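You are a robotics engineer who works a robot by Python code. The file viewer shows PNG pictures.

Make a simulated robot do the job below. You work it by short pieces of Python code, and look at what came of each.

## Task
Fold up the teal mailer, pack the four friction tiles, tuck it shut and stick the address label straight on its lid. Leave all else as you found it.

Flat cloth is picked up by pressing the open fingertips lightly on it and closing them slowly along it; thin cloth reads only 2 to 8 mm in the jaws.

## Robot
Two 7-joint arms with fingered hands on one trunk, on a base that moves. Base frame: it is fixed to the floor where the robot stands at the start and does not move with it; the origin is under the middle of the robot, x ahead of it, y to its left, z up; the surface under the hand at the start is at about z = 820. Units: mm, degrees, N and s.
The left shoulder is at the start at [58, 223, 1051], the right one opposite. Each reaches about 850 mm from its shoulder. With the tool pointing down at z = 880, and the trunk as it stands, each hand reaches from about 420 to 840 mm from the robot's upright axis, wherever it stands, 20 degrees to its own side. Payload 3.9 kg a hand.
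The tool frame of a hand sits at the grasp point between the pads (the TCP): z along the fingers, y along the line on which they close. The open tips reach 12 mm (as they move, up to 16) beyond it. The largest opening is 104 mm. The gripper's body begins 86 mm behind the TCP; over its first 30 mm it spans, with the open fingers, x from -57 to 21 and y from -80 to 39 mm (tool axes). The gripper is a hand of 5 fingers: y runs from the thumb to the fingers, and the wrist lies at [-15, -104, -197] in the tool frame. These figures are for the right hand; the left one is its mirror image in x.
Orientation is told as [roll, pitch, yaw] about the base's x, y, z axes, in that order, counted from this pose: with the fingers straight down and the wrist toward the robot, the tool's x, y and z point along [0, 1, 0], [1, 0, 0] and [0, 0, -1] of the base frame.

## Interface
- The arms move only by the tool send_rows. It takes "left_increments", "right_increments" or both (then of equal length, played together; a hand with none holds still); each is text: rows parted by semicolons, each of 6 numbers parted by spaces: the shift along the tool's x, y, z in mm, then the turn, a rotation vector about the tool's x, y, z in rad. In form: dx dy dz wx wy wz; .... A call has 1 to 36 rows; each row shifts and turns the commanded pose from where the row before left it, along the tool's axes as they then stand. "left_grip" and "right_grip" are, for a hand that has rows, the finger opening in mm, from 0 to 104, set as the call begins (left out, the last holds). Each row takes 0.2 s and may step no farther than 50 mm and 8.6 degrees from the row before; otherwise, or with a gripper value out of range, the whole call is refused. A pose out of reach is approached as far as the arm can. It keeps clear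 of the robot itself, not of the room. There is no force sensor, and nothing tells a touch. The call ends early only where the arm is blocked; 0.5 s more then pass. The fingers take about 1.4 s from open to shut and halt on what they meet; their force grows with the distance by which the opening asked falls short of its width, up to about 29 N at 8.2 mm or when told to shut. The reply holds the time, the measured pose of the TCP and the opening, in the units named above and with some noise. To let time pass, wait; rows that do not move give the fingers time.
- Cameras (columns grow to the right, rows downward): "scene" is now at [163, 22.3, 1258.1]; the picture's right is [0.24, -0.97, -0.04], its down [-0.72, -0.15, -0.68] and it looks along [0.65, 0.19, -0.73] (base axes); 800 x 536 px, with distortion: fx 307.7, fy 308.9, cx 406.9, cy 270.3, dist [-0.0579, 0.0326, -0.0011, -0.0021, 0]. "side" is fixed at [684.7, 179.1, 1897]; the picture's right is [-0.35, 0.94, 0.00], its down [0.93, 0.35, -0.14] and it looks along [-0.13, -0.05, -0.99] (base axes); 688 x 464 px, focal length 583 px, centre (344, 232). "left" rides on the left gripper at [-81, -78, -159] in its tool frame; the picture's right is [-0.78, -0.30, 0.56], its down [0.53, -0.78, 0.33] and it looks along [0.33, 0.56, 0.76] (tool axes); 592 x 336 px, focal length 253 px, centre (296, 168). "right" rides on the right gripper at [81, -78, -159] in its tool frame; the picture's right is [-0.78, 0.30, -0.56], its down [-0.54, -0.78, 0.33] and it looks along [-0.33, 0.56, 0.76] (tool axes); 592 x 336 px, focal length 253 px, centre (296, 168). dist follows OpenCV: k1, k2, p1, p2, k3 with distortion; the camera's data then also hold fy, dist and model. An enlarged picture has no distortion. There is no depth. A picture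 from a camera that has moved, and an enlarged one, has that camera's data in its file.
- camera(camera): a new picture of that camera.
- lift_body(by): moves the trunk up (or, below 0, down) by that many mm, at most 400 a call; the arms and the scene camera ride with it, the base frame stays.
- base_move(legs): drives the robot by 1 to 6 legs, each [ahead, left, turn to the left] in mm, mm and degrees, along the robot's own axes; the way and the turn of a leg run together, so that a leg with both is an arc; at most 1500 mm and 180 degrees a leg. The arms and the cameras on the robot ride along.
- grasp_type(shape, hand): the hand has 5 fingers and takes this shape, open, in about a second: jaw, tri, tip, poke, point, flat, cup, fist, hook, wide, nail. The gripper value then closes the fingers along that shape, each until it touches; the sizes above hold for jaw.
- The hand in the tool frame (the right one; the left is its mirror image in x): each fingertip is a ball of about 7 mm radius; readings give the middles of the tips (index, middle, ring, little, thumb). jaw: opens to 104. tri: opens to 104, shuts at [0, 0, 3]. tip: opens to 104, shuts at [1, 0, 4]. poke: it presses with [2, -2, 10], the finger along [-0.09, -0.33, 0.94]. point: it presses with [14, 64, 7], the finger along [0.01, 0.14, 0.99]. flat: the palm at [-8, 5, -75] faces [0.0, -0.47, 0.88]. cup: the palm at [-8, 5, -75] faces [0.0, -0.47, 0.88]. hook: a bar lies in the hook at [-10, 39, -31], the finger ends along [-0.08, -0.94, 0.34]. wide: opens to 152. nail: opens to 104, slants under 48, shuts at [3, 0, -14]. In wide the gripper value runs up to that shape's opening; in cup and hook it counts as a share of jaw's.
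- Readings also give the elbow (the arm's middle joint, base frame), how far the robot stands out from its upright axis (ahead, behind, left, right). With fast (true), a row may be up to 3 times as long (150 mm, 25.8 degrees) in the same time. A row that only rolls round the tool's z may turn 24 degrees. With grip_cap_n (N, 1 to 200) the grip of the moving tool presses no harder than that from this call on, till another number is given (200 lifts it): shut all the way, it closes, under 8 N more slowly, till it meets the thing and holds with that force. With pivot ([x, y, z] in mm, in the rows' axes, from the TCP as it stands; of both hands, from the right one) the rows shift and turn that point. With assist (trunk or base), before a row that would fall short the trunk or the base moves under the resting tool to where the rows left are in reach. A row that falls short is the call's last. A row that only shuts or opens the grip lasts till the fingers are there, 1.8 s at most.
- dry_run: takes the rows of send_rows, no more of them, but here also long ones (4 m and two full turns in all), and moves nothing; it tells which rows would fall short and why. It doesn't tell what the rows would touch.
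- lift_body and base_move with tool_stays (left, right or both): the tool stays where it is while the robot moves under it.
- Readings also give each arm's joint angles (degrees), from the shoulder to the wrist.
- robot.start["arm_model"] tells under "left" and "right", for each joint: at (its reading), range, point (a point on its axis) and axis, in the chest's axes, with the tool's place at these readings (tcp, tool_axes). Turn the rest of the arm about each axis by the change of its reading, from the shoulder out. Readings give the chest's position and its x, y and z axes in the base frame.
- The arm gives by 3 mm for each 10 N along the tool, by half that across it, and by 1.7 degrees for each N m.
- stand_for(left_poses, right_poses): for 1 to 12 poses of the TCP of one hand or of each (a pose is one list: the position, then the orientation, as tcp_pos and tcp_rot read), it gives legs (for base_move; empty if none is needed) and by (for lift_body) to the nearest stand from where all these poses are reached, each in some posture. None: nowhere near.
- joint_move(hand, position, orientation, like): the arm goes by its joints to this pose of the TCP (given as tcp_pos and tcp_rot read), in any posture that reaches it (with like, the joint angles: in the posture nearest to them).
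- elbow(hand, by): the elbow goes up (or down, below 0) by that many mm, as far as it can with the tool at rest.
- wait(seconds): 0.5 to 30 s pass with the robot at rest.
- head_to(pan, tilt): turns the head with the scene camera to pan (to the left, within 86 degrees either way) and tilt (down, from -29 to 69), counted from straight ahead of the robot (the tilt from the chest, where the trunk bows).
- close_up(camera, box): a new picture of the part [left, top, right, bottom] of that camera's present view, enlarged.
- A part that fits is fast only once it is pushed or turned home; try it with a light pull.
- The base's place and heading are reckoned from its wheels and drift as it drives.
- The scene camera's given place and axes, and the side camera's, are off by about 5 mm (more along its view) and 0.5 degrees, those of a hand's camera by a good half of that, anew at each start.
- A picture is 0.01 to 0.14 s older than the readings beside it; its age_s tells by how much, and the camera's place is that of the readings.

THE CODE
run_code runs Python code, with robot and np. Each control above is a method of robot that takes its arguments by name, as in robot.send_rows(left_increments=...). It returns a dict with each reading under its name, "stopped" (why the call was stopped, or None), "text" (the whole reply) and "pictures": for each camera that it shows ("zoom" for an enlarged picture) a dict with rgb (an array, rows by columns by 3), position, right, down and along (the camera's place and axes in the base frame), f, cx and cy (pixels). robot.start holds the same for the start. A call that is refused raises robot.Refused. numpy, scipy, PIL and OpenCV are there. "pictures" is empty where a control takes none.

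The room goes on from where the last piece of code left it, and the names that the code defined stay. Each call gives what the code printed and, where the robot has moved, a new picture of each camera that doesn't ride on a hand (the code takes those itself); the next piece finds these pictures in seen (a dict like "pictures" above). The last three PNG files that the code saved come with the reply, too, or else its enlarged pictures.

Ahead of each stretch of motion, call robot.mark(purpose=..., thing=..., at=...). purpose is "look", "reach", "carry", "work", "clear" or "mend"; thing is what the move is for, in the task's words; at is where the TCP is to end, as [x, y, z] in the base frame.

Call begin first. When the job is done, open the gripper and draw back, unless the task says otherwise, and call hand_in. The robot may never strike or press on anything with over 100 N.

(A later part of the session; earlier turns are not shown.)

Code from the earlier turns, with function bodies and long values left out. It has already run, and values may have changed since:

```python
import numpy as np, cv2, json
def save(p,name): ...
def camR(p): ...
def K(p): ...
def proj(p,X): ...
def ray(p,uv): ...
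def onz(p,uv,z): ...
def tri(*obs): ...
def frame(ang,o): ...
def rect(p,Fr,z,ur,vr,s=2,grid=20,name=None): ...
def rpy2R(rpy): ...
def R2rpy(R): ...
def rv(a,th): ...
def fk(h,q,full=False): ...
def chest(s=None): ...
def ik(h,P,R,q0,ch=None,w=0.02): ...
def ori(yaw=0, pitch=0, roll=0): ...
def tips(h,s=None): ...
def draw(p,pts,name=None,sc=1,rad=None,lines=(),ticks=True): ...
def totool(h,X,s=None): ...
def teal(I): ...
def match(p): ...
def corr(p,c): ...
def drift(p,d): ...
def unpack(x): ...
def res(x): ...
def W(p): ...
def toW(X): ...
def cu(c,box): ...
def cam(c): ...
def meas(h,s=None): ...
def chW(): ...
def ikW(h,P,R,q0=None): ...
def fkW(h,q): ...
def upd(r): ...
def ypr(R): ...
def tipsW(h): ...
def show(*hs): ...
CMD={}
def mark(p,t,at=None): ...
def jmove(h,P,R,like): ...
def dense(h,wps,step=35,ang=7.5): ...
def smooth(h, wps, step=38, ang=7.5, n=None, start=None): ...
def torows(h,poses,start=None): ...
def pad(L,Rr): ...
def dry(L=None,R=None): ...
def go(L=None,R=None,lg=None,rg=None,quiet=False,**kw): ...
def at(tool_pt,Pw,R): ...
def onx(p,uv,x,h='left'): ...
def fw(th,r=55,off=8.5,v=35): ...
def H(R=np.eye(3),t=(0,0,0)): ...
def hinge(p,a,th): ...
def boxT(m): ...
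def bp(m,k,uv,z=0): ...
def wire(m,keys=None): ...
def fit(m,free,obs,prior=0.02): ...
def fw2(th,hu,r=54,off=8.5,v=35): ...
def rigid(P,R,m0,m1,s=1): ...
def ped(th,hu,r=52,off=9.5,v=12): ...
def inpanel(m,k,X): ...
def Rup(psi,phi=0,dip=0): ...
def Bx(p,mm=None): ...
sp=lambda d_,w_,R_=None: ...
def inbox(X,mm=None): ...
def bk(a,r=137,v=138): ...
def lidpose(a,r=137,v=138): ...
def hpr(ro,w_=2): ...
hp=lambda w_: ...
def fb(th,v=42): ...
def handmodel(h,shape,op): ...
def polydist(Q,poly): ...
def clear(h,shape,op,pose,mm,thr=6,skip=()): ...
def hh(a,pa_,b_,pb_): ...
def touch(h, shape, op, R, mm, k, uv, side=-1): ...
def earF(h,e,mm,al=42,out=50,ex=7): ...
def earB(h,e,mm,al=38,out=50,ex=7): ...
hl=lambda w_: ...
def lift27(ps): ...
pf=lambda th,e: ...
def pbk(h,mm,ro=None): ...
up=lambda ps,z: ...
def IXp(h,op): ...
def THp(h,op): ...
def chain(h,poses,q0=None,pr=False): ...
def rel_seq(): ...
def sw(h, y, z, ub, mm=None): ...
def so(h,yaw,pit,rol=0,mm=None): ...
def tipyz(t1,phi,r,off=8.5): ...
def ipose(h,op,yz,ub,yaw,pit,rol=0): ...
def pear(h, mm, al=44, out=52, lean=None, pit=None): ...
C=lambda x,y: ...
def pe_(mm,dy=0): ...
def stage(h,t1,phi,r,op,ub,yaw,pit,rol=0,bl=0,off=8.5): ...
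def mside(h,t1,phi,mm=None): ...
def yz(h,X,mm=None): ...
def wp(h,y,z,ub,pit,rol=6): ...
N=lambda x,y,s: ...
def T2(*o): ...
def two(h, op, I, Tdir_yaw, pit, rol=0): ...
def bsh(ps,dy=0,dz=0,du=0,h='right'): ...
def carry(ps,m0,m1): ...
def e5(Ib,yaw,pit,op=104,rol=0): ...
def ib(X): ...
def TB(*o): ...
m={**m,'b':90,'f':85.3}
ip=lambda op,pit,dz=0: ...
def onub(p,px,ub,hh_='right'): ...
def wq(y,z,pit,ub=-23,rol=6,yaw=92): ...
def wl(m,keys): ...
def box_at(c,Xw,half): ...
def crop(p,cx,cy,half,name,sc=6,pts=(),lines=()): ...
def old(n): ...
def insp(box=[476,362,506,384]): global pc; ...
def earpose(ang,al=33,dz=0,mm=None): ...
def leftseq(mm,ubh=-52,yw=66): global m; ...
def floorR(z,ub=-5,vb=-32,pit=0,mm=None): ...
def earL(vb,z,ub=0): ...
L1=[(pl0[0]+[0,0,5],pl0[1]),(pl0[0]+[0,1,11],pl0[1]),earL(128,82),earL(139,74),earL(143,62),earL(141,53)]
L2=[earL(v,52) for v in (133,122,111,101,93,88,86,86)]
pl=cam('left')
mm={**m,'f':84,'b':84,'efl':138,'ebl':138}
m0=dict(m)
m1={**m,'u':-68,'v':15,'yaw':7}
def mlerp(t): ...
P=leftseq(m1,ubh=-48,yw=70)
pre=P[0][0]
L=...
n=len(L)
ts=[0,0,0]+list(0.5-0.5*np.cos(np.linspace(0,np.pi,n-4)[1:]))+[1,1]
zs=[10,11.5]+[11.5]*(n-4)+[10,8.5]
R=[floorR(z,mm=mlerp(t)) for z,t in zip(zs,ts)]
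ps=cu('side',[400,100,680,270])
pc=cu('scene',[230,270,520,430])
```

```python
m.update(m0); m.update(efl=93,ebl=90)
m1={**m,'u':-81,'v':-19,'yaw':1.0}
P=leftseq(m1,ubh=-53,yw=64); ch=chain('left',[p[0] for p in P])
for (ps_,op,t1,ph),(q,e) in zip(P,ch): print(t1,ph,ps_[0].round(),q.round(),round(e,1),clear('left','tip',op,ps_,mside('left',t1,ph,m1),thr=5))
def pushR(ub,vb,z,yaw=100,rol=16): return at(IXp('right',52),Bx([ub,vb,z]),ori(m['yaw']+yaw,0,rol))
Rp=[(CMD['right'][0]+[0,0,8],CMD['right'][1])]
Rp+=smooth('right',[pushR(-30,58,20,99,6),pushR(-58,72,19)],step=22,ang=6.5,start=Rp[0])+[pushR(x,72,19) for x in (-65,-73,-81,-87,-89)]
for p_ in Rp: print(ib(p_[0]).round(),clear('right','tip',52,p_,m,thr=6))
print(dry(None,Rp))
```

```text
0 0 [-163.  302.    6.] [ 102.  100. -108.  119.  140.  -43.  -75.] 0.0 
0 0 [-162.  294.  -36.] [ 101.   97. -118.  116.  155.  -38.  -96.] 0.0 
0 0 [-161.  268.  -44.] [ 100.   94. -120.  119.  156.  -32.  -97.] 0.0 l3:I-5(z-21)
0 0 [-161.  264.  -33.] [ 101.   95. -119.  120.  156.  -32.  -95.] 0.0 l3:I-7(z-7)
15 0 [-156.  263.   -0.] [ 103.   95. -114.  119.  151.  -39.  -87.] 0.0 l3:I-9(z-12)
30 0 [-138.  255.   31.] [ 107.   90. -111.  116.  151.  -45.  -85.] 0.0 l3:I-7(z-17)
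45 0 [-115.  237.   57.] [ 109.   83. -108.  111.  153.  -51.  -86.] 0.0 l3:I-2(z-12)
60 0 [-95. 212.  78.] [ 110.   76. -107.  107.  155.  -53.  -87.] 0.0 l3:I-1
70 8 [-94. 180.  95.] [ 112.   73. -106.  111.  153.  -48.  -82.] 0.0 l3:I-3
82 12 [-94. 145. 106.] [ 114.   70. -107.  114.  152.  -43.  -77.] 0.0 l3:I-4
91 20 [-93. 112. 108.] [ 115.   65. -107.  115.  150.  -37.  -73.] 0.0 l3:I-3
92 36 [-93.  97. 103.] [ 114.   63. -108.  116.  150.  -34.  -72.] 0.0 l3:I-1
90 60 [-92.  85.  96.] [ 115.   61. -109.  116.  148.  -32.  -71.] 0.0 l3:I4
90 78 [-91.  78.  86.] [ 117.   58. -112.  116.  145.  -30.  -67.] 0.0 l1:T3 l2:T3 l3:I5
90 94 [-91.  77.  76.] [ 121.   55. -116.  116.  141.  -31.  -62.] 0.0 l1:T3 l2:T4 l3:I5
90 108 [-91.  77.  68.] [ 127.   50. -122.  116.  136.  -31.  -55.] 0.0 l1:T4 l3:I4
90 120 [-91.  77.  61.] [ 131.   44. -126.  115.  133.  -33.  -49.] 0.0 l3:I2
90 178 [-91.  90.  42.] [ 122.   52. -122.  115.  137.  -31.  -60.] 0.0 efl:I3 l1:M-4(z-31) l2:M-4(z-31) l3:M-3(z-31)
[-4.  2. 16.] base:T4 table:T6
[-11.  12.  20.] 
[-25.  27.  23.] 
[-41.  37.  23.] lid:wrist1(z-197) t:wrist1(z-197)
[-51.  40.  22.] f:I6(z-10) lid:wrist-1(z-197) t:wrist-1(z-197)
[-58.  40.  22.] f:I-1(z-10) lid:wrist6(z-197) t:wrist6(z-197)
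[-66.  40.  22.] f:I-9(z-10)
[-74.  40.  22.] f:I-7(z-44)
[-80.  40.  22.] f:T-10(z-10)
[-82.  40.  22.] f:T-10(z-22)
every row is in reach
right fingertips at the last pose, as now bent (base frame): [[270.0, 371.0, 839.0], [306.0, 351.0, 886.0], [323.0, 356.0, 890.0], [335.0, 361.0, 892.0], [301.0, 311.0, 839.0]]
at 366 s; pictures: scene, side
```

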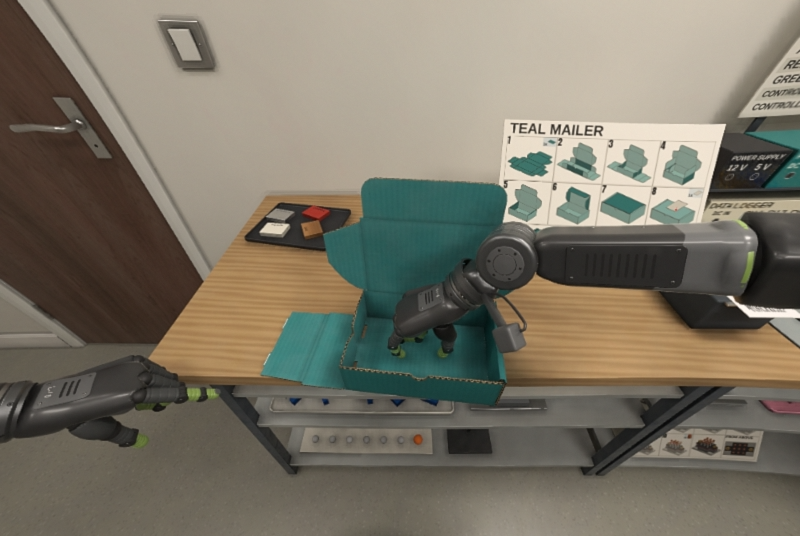

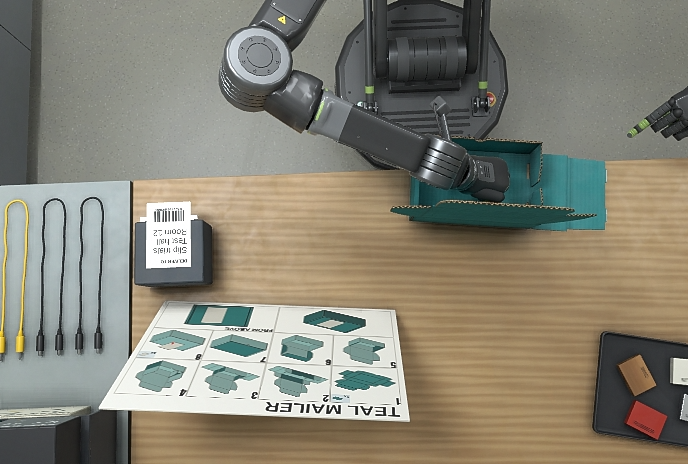

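```python
def pushR(ub,vb,z,yaw=95,rol=11,mm=None):
    mm=mm or m; return at(IXp('right',52),Bx([ub,vb,z],mm),ori(mm['yaw']+yaw,0,rol))
m0=dict(m)
Rp=[(CMD['right'][0]+[0,0,8],CMD['right'][1])]
Rp+=smooth('right',[pushR(-32,58,20,96,2),pushR(-55,72,19)],step=20,ang=6.5,start=Rp[0])
for p_ in Rp: print(ib(p_[0]).round(),clear('right','tip',52,p_,m,thr=8))
Rq=[pushR(-61.5,72,19,mm=mlerp(t)) for t in (0,0.2,0.5,0.8,1.0)]
print(clear('right','tip',52,Rq[0],m,thr=8))
print(dry(None,Rp+Rq))
mark('work','mailer (turn it so the left panel overhangs)',Rq[-1][0])
r=go(None,Rp+Rq)
m.update(m1)
ps=cu('side',[400,100,680,270]); pc=cu('scene',[230,270,520,430])
draw(ps,[],'a.png',sc=1.5,lines=wire(m,['base','f','efl','ebl','l3'])); draw(pc,[],'b.png',sc=1.3,lines=wire(m,['f','b','efl','ebl','l3','r1']))
```

```text
[-4.  2. 16.] base:T4 table:T6
[-10.   9.  19.] base:T6
[-20.  19.  22.] 
[-32.  28.  23.] 
[-44.  36.  23.] 
[-51.  40.  22.] f:I7(z-33)
f:I0(z-33)
every row is in reach
right fingertips at the last pose, as now bent (base frame): [[276.0, 364.0, 839.0], [309.0, 343.0, 888.0], [325.0, 349.0, 893.0], [336.0, 354.0, 897.0], [308.0, 305.0, 839.0]]
right P[-139.51   20.35   20.8 ] ypr[96.1 -0.2 10.9] open 54.9 q[ 110   28 -106  105  125  -48  -31] err[-0.22  0.65 -1.05] [-0.19 -0.12  0.1 ]
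    tips I [-143.5    55.31   16.75] M [-121.28   18.03   65.03] R [-103.43   17.14   69.99] L [-92.15  17.46  74.45] T [-136.18  -14.5    17.84]
at 372 s; pictures: scene, side, a.png, b.png
```

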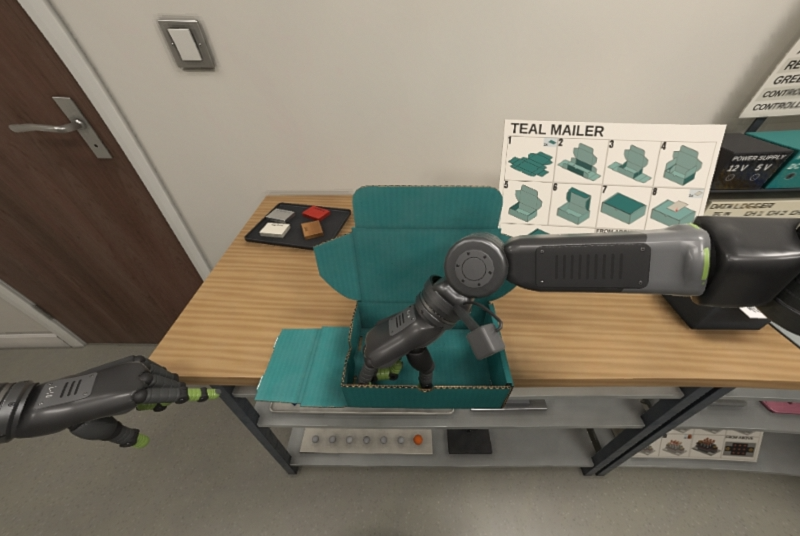

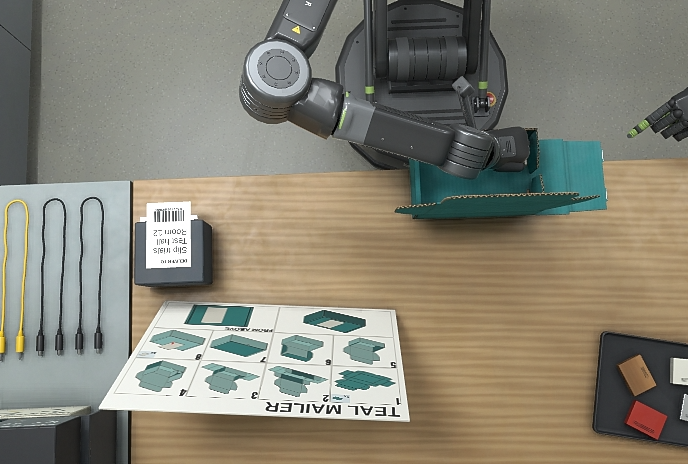

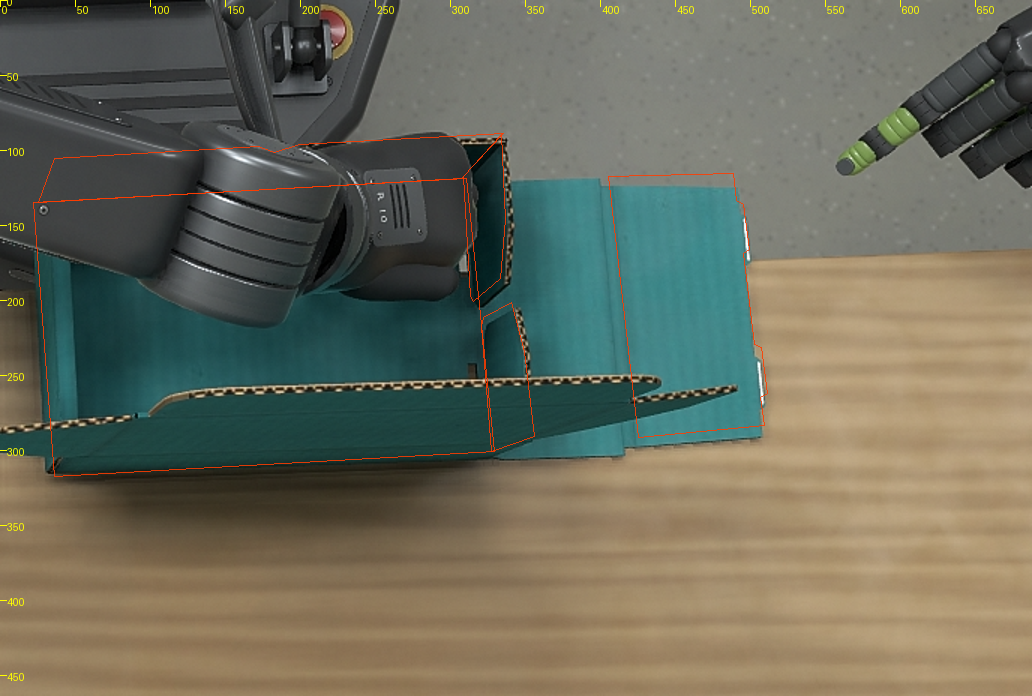

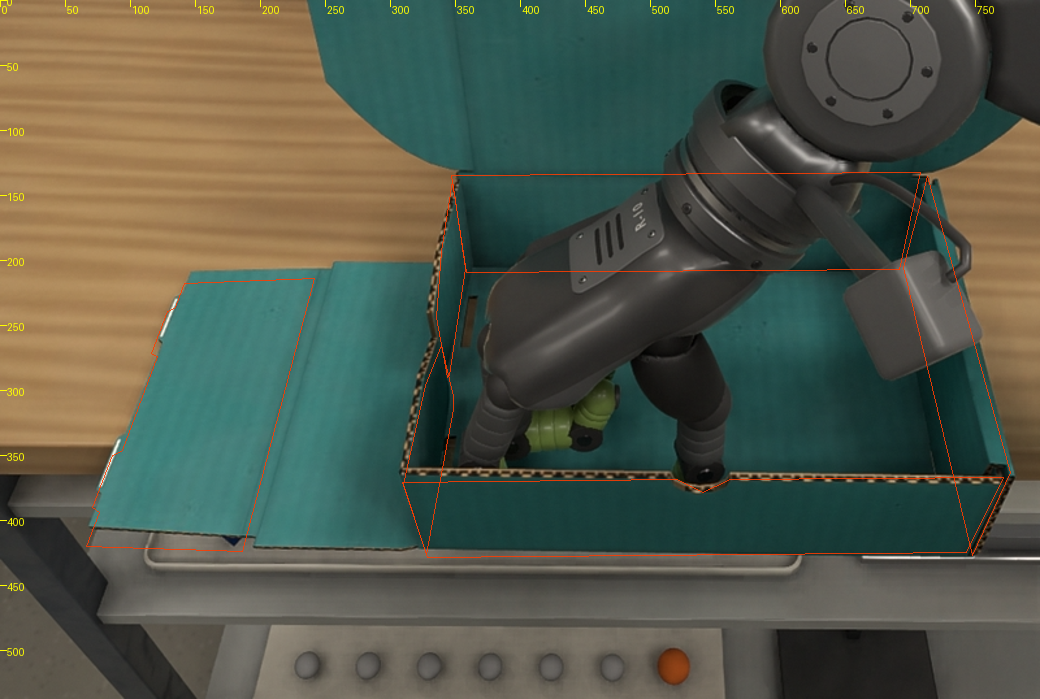

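```python
a=1.5;b=1.3
obs=[(ps,'l3',(66.5,251.5),np.array([762,437])/a),(ps,'l3',(-66.5,251.5),np.array([737,189])/a),(ps,'l1',(73,180.5),np.array([624,456])/a),(ps,'l1',(-73,180.5),np.array([599,180])/a),
(ps,'f',(-139,110),np.array([506,140])/a),(ps,'r1',(73,-112.5),np.array([48,472])/a),(ps,'efl',(-121,178),np.array([507,283])/a),(ps,'ebl',(121,178),np.array([517,309])/a),
(pc,'f',(-139,110),np.array([403,470])/b),(pc,'f',(-139,-110),np.array([1000,480])/b),(pc,'b',(140,110),np.array([456,173])/b),
(pc,'r1',(-73,-180.5),np.array([1012,475])/b),(pc,'r1',(-73,-112.5),np.array([975,553])/b),(pc,'l3',(-66.5,251.5),np.array([90,526])/b),(pc,'l3',(66.5,251.5),np.array([192,271])/b)]
m3=fit(m,['u','v','yaw','f','b','efl','ebl'],obs); m.update(m3)
print('edge',toW(onz(ps,np.array([755,260])/a,820.3)),toW(onz(ps,np.array([1020,252])/a,820.3)))
for ubh,yw in ((-55,58),(-55,52),(-57,62)):
    P=leftseq(m,ubh=ubh,yw=yw)
    print(ubh,yw)
    for (ps_,op,t1,ph) in P[:8]: print('  ',t1,ph,ps_[0].round(),clear('left','tip',op,ps_,mside('left',t1,ph,m),thr=12))
```

```text
{'u': -79.5, 'v': -19.7, 'yaw': -0.3, 'f': 87.7, 'b': 88.4, 'efl': 90.0, 'ebl': 86.4} res [1.39 0.91 0.5  0.12 0.31 2.58 1.22 0.25 1.06 0.83 0.71 1.23 2.52 1.52 1.08]
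edge [-105.92  238.35    0.  ] [-104.71  375.94    0.  ]
-55 58
   0 0 [-161.  300.    6.] 
   0 0 [-160.  293.  -36.] l3:I10
   0 0 [-160.  267.  -44.] l3:I-5(z-21)
   0 0 [-160.  262.  -33.] l3:I-7(z-7)
   15 0 [-155.  262.   -0.] l3:I-9(z-12)
   30 0 [-136.  254.   31.] l3:I-7(z-17)
   45 0 [-108.  237.   57.] l3:I-2(z-12)
   60 0 [-89. 212.  78.] l3:I-1
-55 52
   0 0 [-166.  297.    6.] 
   0 0 [-165.  289.  -36.] l3:I10
   0 0 [-165.  263.  -44.] l3:I-4(z-21)
   0 0 [-165.  259.  -33.] l3:I-7(z-7)
   15 0 [-160.  259.   -0.] l3:I-9(z-12)
   30 0 [-141.  252.   31.] l3:I-8(z-17)
   45 0 [-108.  237.   57.] l3:I-2(z-12)
   60 0 [-89. 212.  78.] l3:I-1
-57 62
   0 0 [-160.  302.    6.] 
   0 0 [-159.  294.  -36.] l3:I11
   0 0 [-159.  268.  -44.] l3:I-3(z-21)
   0 0 [-159.  264.  -33.] l3:I-7(z-7)
   15 0 [-153.  263.   -0.] l3:I-9(z-12)
   30 0 [-133.  255.   31.] l3:I-7(z-17)
   45 0 [-108.  237.   57.] l3:I-2(z-12)
   60 0 [-89. 212.  78.] l3:I-1
at 372 s; pictures: none, as the robot has not moved
```

```python
P=leftseq(m,ubh=-54,yw=65)
R=smooth('right',[(Bx([-30,10,24]),ori(m['yaw']+92,0,3)),floorR(20,ub=2,vb=-30)],step=26,ang=7)+[floorR(14,ub=3),floorR(10,ub=3),floorR(9,ub=3)]
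L=smooth('left',[(P[0][0][0]+[0,3,-4],P[0][0][1]),P[1][0]],n=len(R))
for p_ in R: 
    c=clear('right','tip',55,p_,m,thr=4)
    if c: print(p_[0].round(),c)
print(dry(L,R))
mark('reach','mailer left side wall',L[-1][0])
r=go(L,R)
pl=cu('left',[200,60,420,260]); draw(pl,[],'c.png',sc=1.3,lines=wire(m,['l3']))
print([yz('left',t) for t in tipsW('left')])
```

```text
[-77. -52.  14.] base:T1 table:T3
[-77. -52.  10.] base:T-3 table:T-1
[-77. -52.   9.] base:T-4 table:T-2
every row is in reach
left fingertips at the last pose, as now bent (base frame): [[207.0, 551.0, 809.0], [157.0, 609.0, 826.0], [163.0, 625.0, 832.0], [167.0, 636.0, 838.0], [131.0, 621.0, 758.0]]
right fingertips at the last pose, as now bent (base frame): [[366.0, 330.0, 825.0], [383.0, 295.0, 876.0], [399.0, 297.0, 885.0], [410.0, 299.0, 893.0], [387.0, 263.0, 826.0]]
left P[-155.29  295.57  -35.1 ] ypr[-65.2  26.5   0. ] open 97.1 q[ 100   94 -116  114  156  -40  -96] err[-2.03  0.1   1.  ] [0.45 0.21 0.1 ]
    tips I [-134.09  248.49  -12.26] M [-156.66  322.14    5.67] R [-145.74  334.27   10.73] L [-137.26  342.37   17.44] T [-177.68  342.36  -63.08]
right P[-76.36 -50.56  15.  ] ypr[84.8  0.1 -3.1] open 54.8 q[ 116   39 -115  110  111  -36  -26] err[0.31 1.16 6.  ] [ 0.09 -0.11  0.1 ]
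    tips I [-72.46 -15.56  11.19] M [-70.14 -55.63  62.22] R [-54.53 -59.88  71.29] L [-44.82 -61.68  78.33] T [-79.17 -85.44  11.85]
[array([155.4 , -12.26, -55.99]), array([228.93,   5.67, -78.95]), array([241.12,  10.73, -68.1 ]), array([249.26,  17.44, -59.65]), array([ 249.04,  -63.08, -100.08])]
at 376 s; pictures: scene, side, c.png
```

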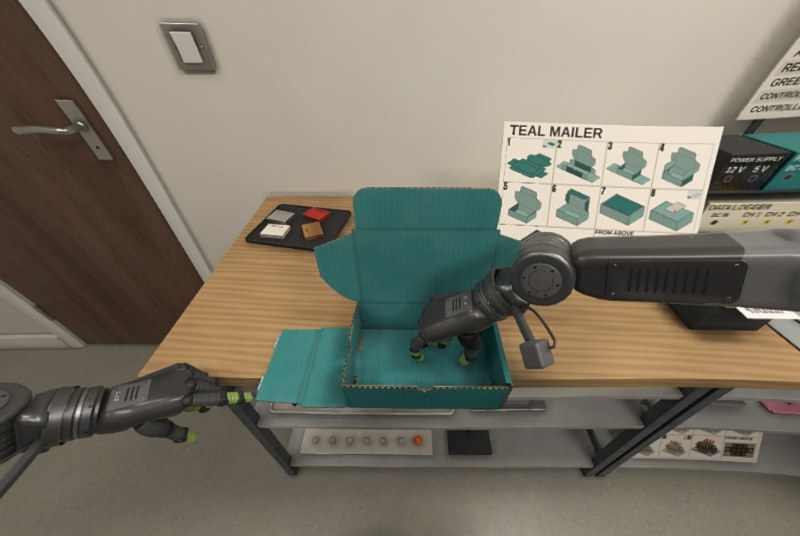

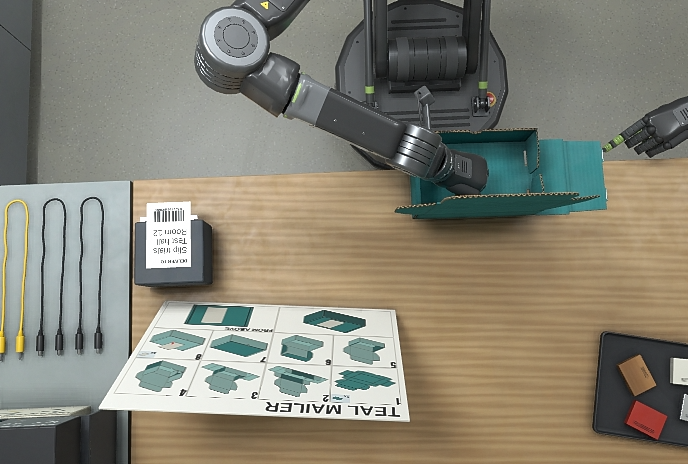

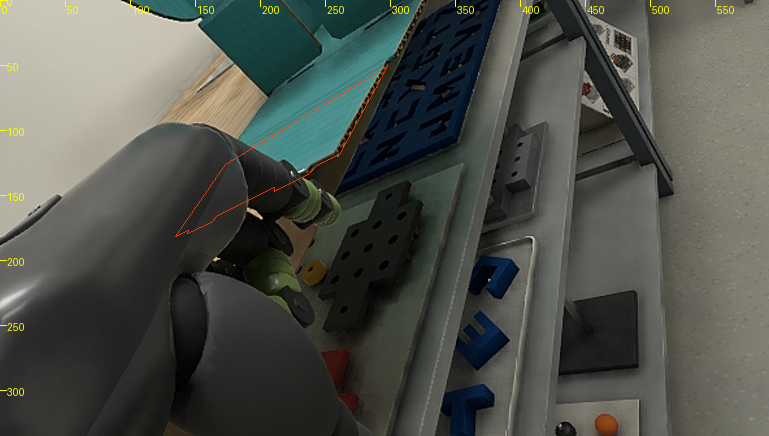

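```python
hL='left'
L=[ipose(hL,104,(141,-23),-54,65,27),ipose(hL,104,(128,-22),-54,65,27.5),stage(hL,0,0,50,104,-54,66,28),stage(hL,8,0,50,104,-54,68,28),stage(hL,17,0,50,104,-52,71,28),
   stage(hL,28,0,50,104,-44,76,28,2),stage(hL,39,0,49,104,-33,81,28,4,1),stage(hL,50,0,48,104,-21,86,28,6,1.5),stage(hL,60,0,48,104,-11,90,28,7,2)]
print(dry(L))
mark('work','mailer left side wall',L[-1][0])
r=go(L)
ps=cu('side',[400,100,680,270]); pc=cu('scene',[230,270,520,430])
mm=mside(hL,60,0)
draw(ps,[],'a.png',sc=1.5,lines=wire(mm,['base','l1','l3'])); draw(pc,[],'b.png',sc=1.3,lines=wire(mm,['f','b','efl','ebl','l3','l1']))
```

```text
every row is in reach
left fingertips at the last pose, as now bent (base frame): [[281.0, 486.0, 924.0], [254.0, 559.0, 941.0], [265.0, 571.0, 948.0], [273.0, 580.0, 955.0], [242.0, 581.0, 871.0]]
left P[-90.42 213.52  80.6 ] ypr[-90.3  27.9   7. ] open 98.7 q[ 111   75 -108  106  156  -54  -88] err[-1.82  1.64  2.19] [ 0.1 -0.   0. ]
    tips I [-90.56 160.27 106.54] M [-86.25 239.57 121.51] R [-72.22 246.89 127.98] L [-62.12 251.4  135.74] T [-90.62 264.66  51.3 ]
at 381 s; pictures: scene, side, a.png, b.png
```

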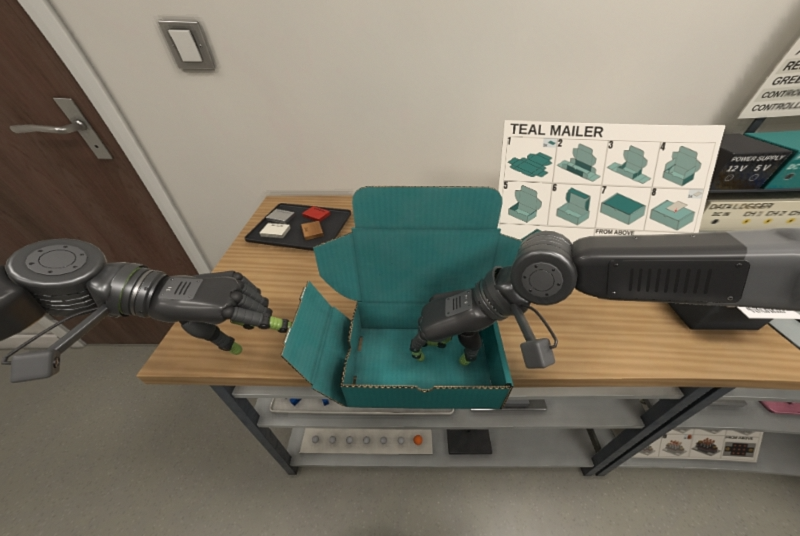

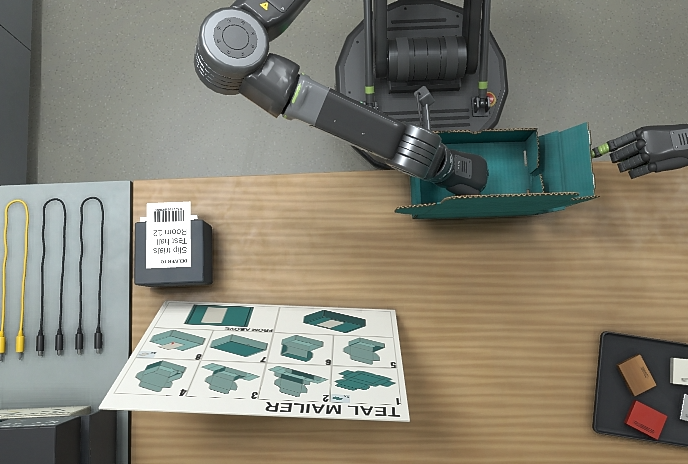

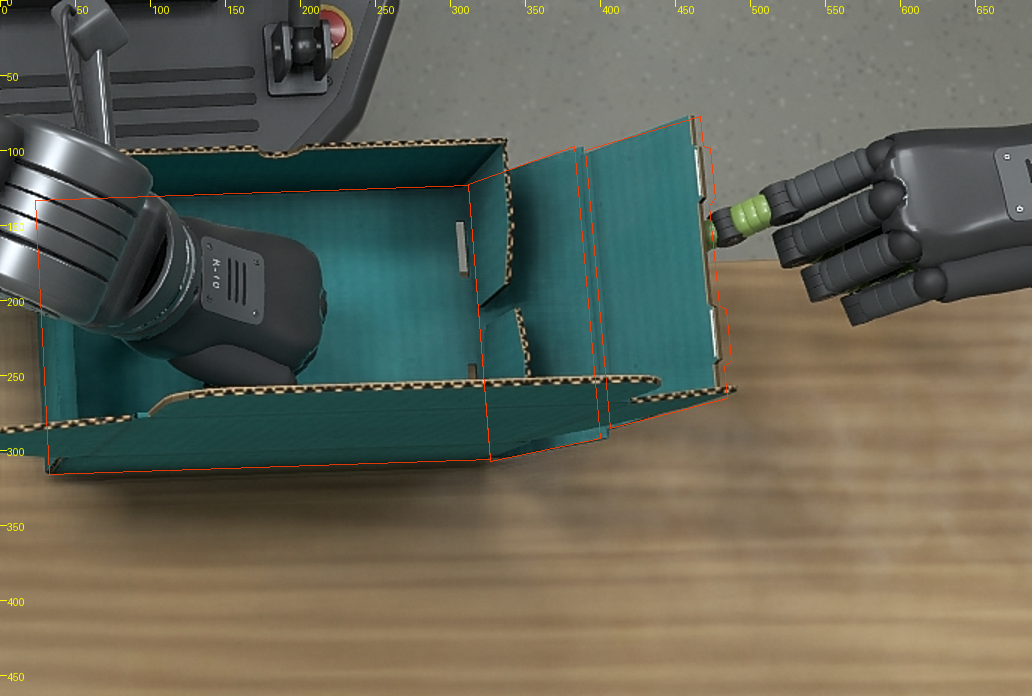

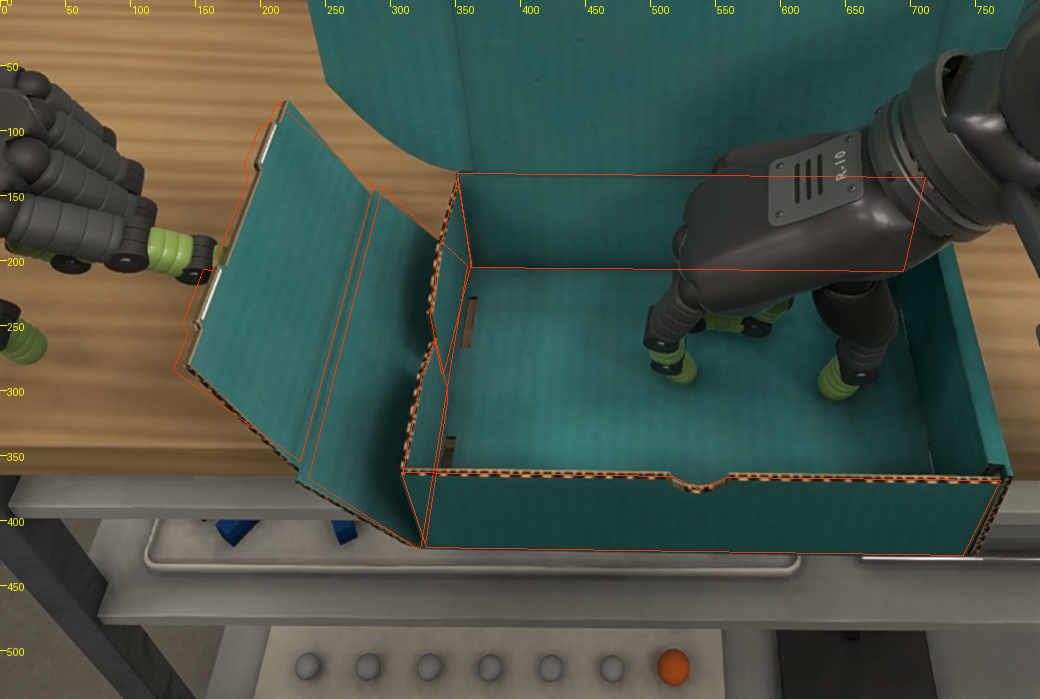

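```python
L=[stage(hL,70,8,47,92,-10,90,28,8,4),stage(hL,82,12,47,77,-10,90,28,8,5),stage(hL,91,20,46,62,-10,90,28,8,5),stage(hL,92,36,45,58,-10,90,28,8,4)]
print(dry(L))
r=go(L,None,lg=58,grip_cap_n=8)
ps=cu('side',[440,100,640,240]); pc=cu('scene',[270,280,440,420])
mm=mside(hL,90,40)
draw(ps,[],'a.png',sc=1.3,lines=wire(mm,['base','l1','l3'])); draw(pc,[],'b.png',sc=1.3,lines=wire(mm,['f','b','l3','l1']))
print([yz('left',t) for t in tipsW('left')])
```

```text
every row is in reach
left fingertips at the last pose, as now bent (base frame): [[326.0, 379.0, 951.0], [298.0, 452.0, 965.0], [309.0, 465.0, 973.0], [316.0, 473.0, 980.0], [286.0, 475.0, 896.0]]
left P[-91.04  96.19 105.5 ] ypr[-90.3  28.    8. ] open 52.4 q[ 109   63 -101  115  146  -37  -70] err[-2.29 -0.39  2.33] [ 0.  0. -0.]
    tips I [-91.32  65.19 117.27] M [-87.71 122.35 146.42] R [-74.35 129.17 154.25] L [-63.9  134.39 161.  ] T [-90.19 124.37  86.51]
[array([-27.67, 117.27, -12.27]), array([ 29.51, 146.42,  -8.95]), array([ 36.39, 154.25,   4.37]), array([ 41.67, 161.  ,  14.79]), array([ 31.52,  86.51, -11.44])]
at 382 s; pictures: scene, side, a.png, b.png
```

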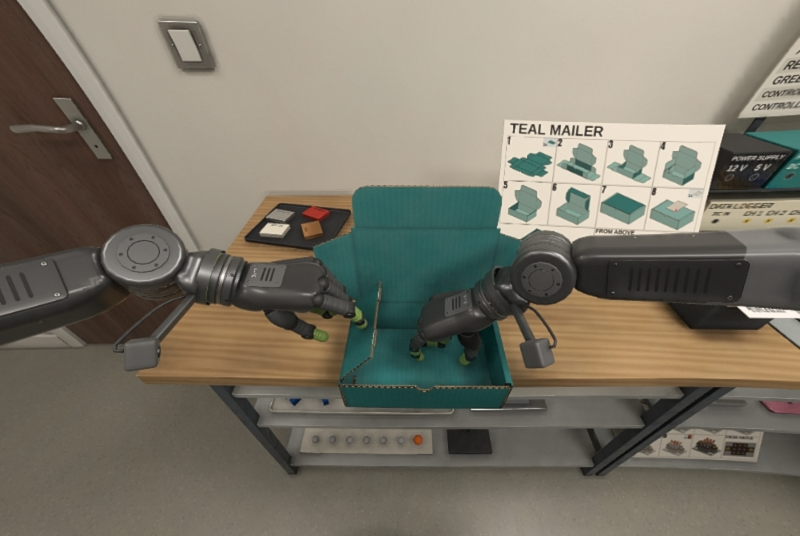

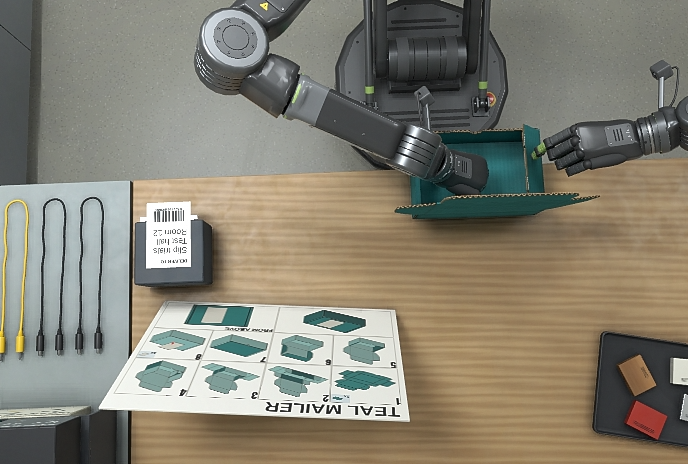

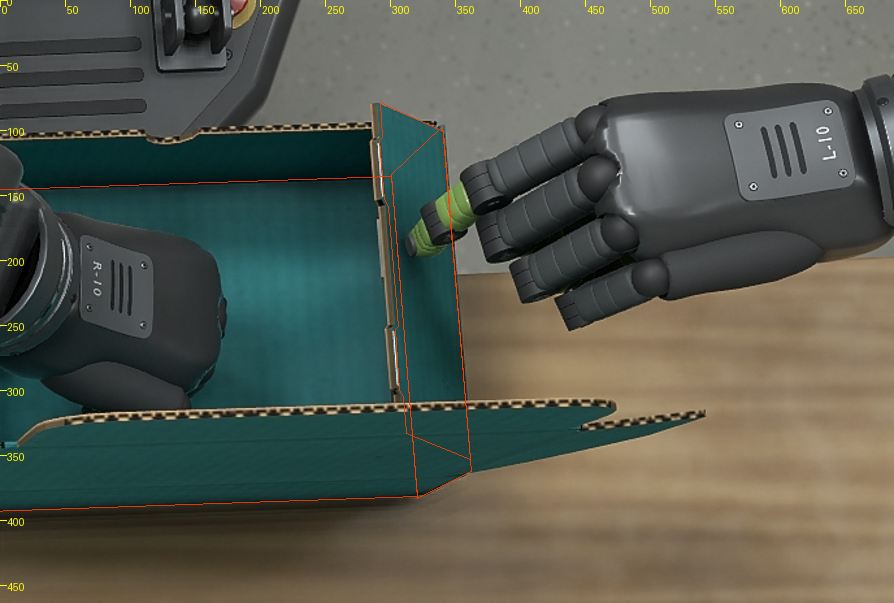

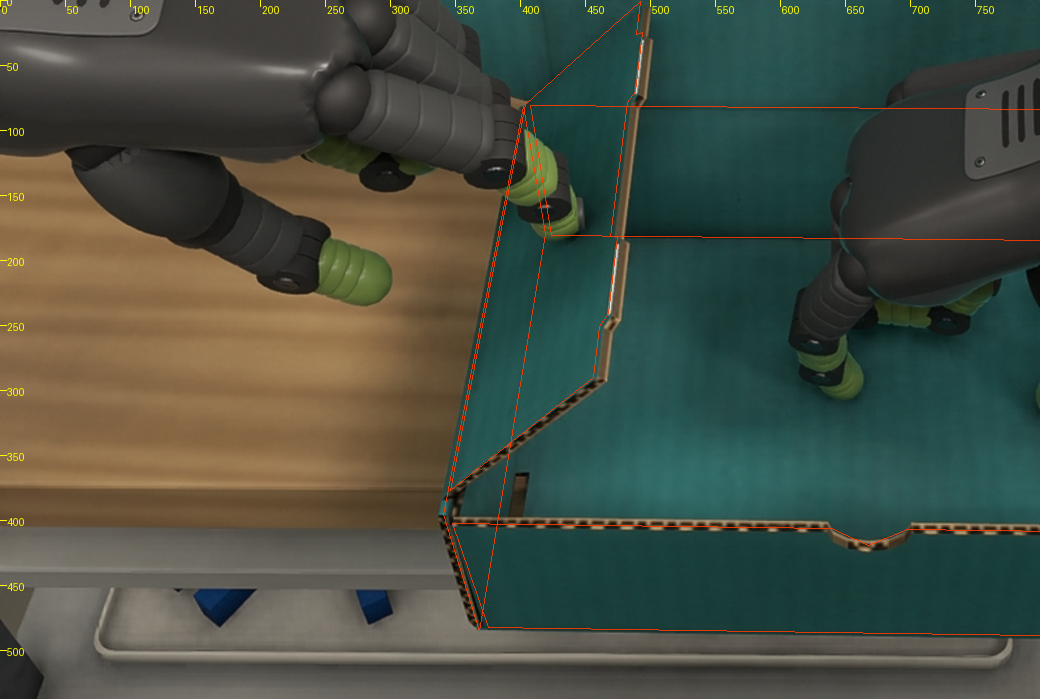

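```python
St=[(60,43,48,26,8,3,12),(78,40,40,23,8,2,12),(94,37,38,19,7,1,12),(108,35,38,16,7,1,11),(120,33,38,14,6,0,10),(131,32,38,13,6,0,9.5)]
L=[stage(hL,90,ph,r_,op,-9,90,pit,ro,bl,off) for ph,r_,op,pit,ro,bl,off in St]
for p_,s_ in zip(L,St): print(s_[0],yz(hL,p_[0]).round(),yz(hL,p_[0]+p_[1]@THp(hL,s_[2])).round(),clear(hL,'tip',s_[2],p_,mside(hL,90,s_[0]),thr=5))
print(dry(L))
r=go(L,None,lg=41,grip_cap_n=8)
ps=cu('side',[440,100,640,240]); pc=cu('scene',[290,310,420,420])
mm=mside(hL,90,133)
draw(ps,[],'a.png',sc=1.3,lines=wire(mm,['base','l1','l3'])); draw(pc,[],'b.png',sc=1.3,lines=wire(mm,['f','b','l3','l1']))
print([yz('left',t) for t in tipsW('left')])
```

```text
60 [-8. 97. -9.] [19. 81. -9.] l3:I4
78 [-17.  87.  -9.] [ 8. 74. -9.] l1:T0 l2:T0 l3:T3
94 [-18.  77.  -9.] [ 7. 66. -9.] l1:T-3 l2:T-2 l3:T4
108 [-17.  68.  -9.] [ 8. 59. -9.] efl:T2 l1:T-1 l2:T2(z-4) l3:I4
120 [-13.  61.  -9.] [12. 52. -9.] l1:T3 l3:I2
131 [-10.  55.  -9.] [15. 46. -9.] l2:M5(z-30) l3:I1
every row is in reach
left fingertips at the last pose, as now bent (base frame): [[325.0, 385.0, 880.0], [310.0, 430.0, 922.0], [322.0, 441.0, 932.0], [330.0, 447.0, 939.0], [299.0, 446.0, 866.0]]
left P[-89.89  82.15  57.  ] ypr[-90.1  13.2   6.1] open 37.1 q[ 117   53 -112  115  130  -36  -53] err[-1.96 -0.54  2.03] [-0.2  -0.1   0.22]
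    tips I [-89.67  55.93  58.63] M [-86.47  97.59 104.88] R [-70.96 103.14 115.09] L [-60.16 105.74 121.86] T [-89.83 107.77  48.  ]
[array([-36.92,  58.63, -10.56]), array([  4.75, 104.88,  -7.58]), array([ 10.38, 115.09,   7.89]), array([ 13.04, 121.86,  18.68]), array([ 14.92,  48.  , -11.  ])]
at 384 s; pictures: scene, side, a.png, b.png
```

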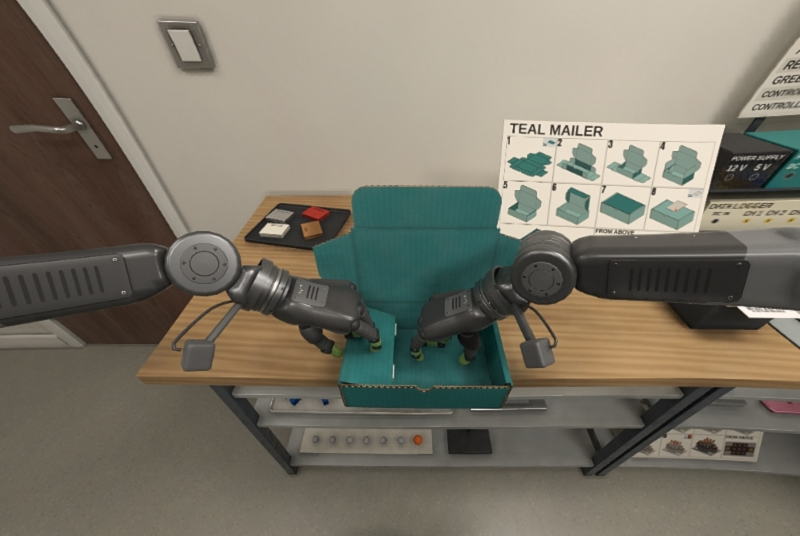

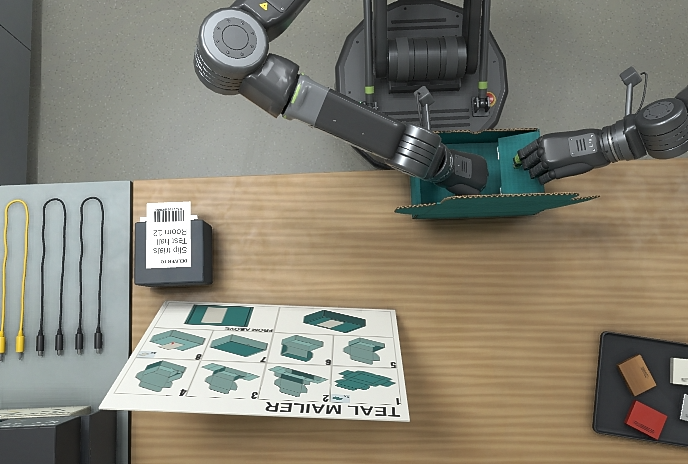

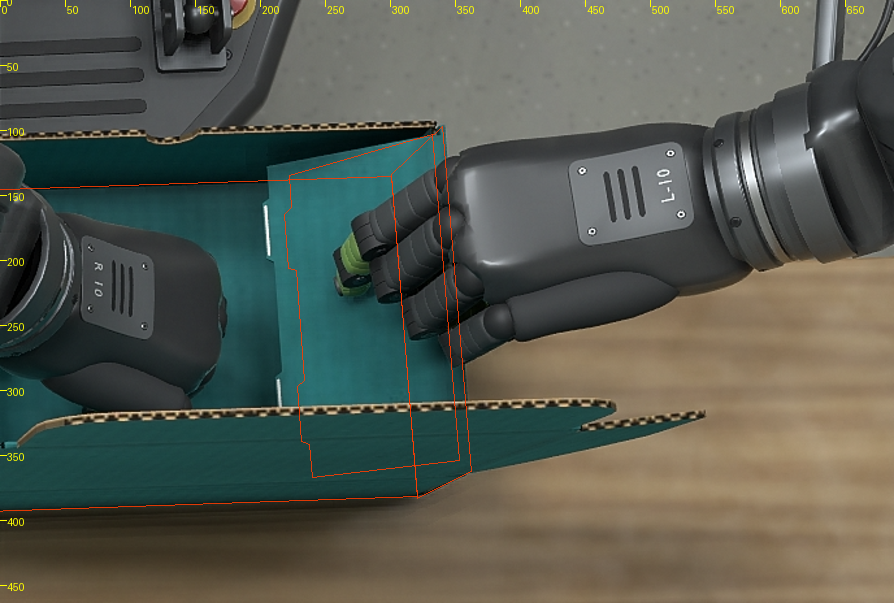

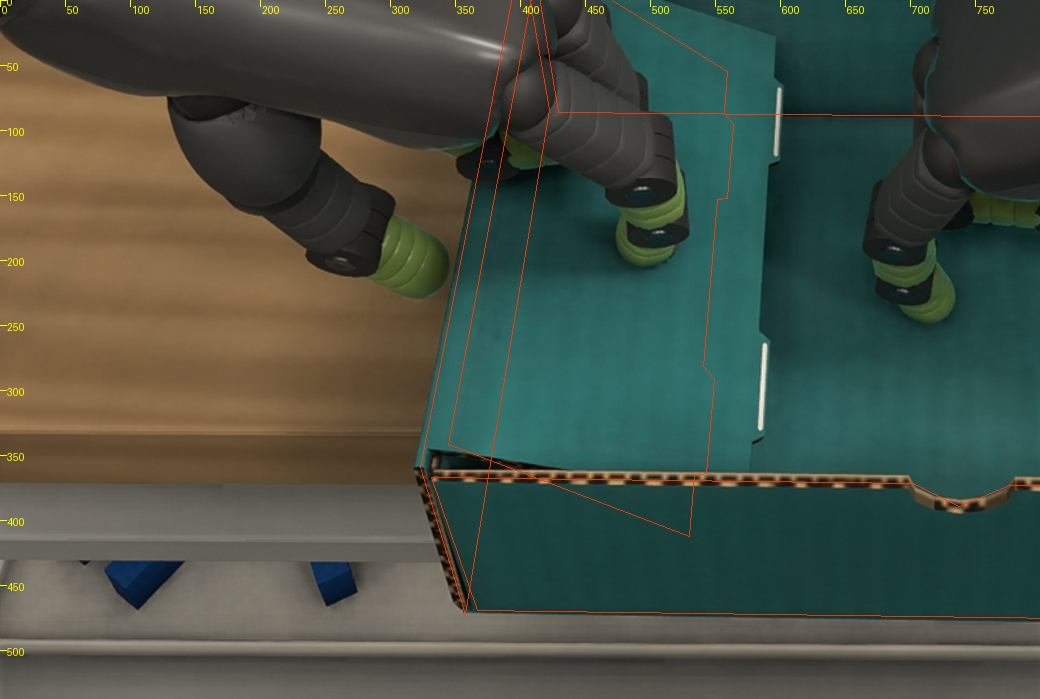

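```python
def wl_(y,z,pit=13,ub=-9,rol=6): return (sw('left',y,z,ub),so('left',90,pit,rol))
L=[wl_(y,z) for y,z in ((-10,52),(-9.5,50.5),(-9,49),(-8,48),(-7,47),(-6,46),(-5.5,45))]
mark('work','mailer left side wall',L[-1][0])
r=go(L,None,lg=0,grip_cap_n=8)
pc=cu('scene',[310,330,400,410]); draw(pc,[],'b.png',sc=1.3)
print([yz('left',t) for t in tipsW('left')])
```

```text
left P[-89.37  85.19  47.3 ] ypr[-90.1  13.2   6.1] open 34.6 q[ 116   54 -112  114  130  -36  -54] err[-1.43 -2.16  2.3 ] [-0.2  -0.1   0.22]
    tips I [-89.11  56.05  49.21] M [-87.63 101.64  99.51] R [-70.91 105.47 108.09] L [-60.41 107.66 113.99] T [-89.17 101.57  41.82]
[array([-36.8 ,  49.21, -10.01]), array([ 8.8 , 99.51, -8.77]), array([ 12.72, 108.09,   7.93]), array([ 14.96, 113.99,  18.42]), array([  8.72,  41.82, -10.31])]
at 386 s; pictures: scene, side, b.png
```

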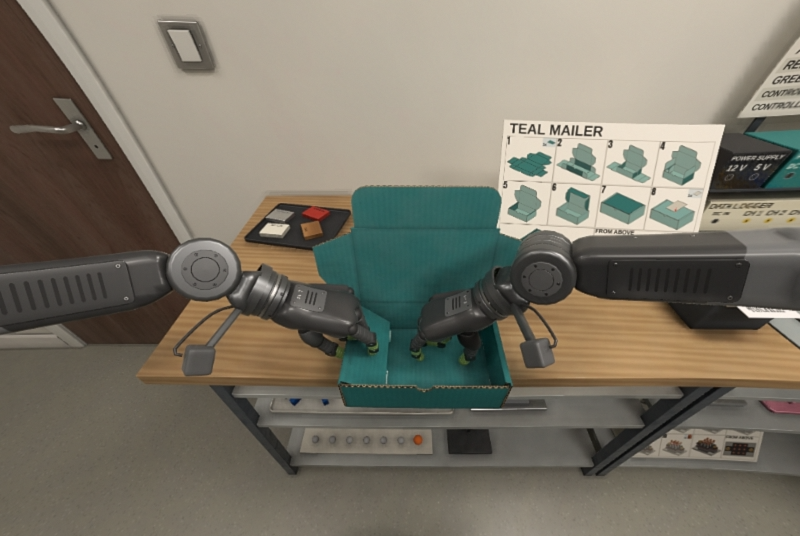

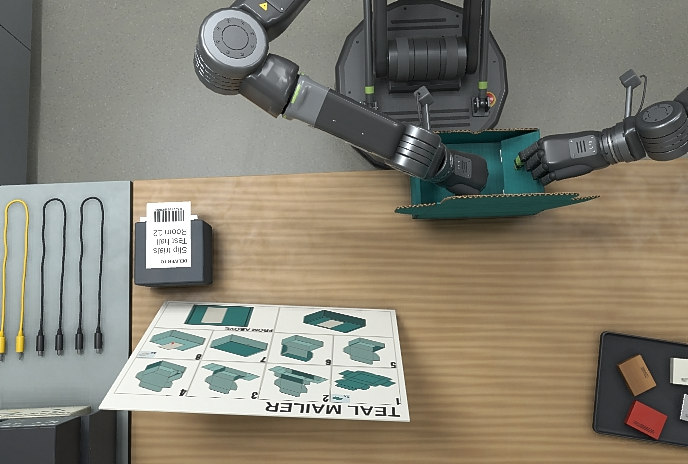

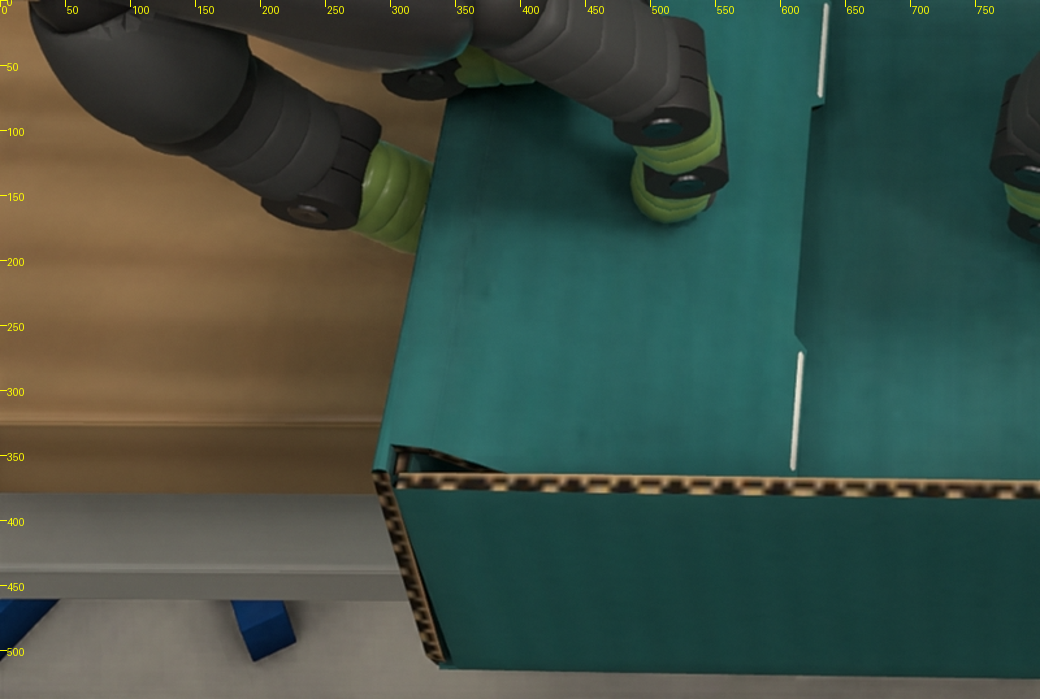

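```python
L=[wl_(y,z) for y,z in ((-6.5,44),(-6.5,43.5),(-6,43),(-5,43),(-4.5,43),(-4,43))]
r=go(L,None,lg=0,grip_cap_n=15)
pc=cu('scene',[310,330,400,410]); draw(pc,[],'b.png',sc=1.3)
print([yz('left',t) for t in tipsW('left')])
```

```text
left P[-89.43  86.08  45.  ] ypr[-90.1  13.1   6.1] open 33.6 q[ 115   54 -112  115  130  -36  -55] err[-1.5  -2.76  2.  ] [-0.1  -0.1   0.22]
    tips I [-89.09  57.98  47.76] M [-87.07 101.79  95.29] R [-71.55 105.61 104.77] L [-60.16 109.56 110.37] T [-89.51 102.02  38.49]
[array([-34.88,  47.76,  -9.99]), array([ 8.94, 95.29, -8.21]), array([ 12.85, 104.77,   7.29]), array([ 16.86, 110.37,  18.67]), array([  9.17,  38.49, -10.65])]
at 388 s; pictures: scene, side, b.png
```

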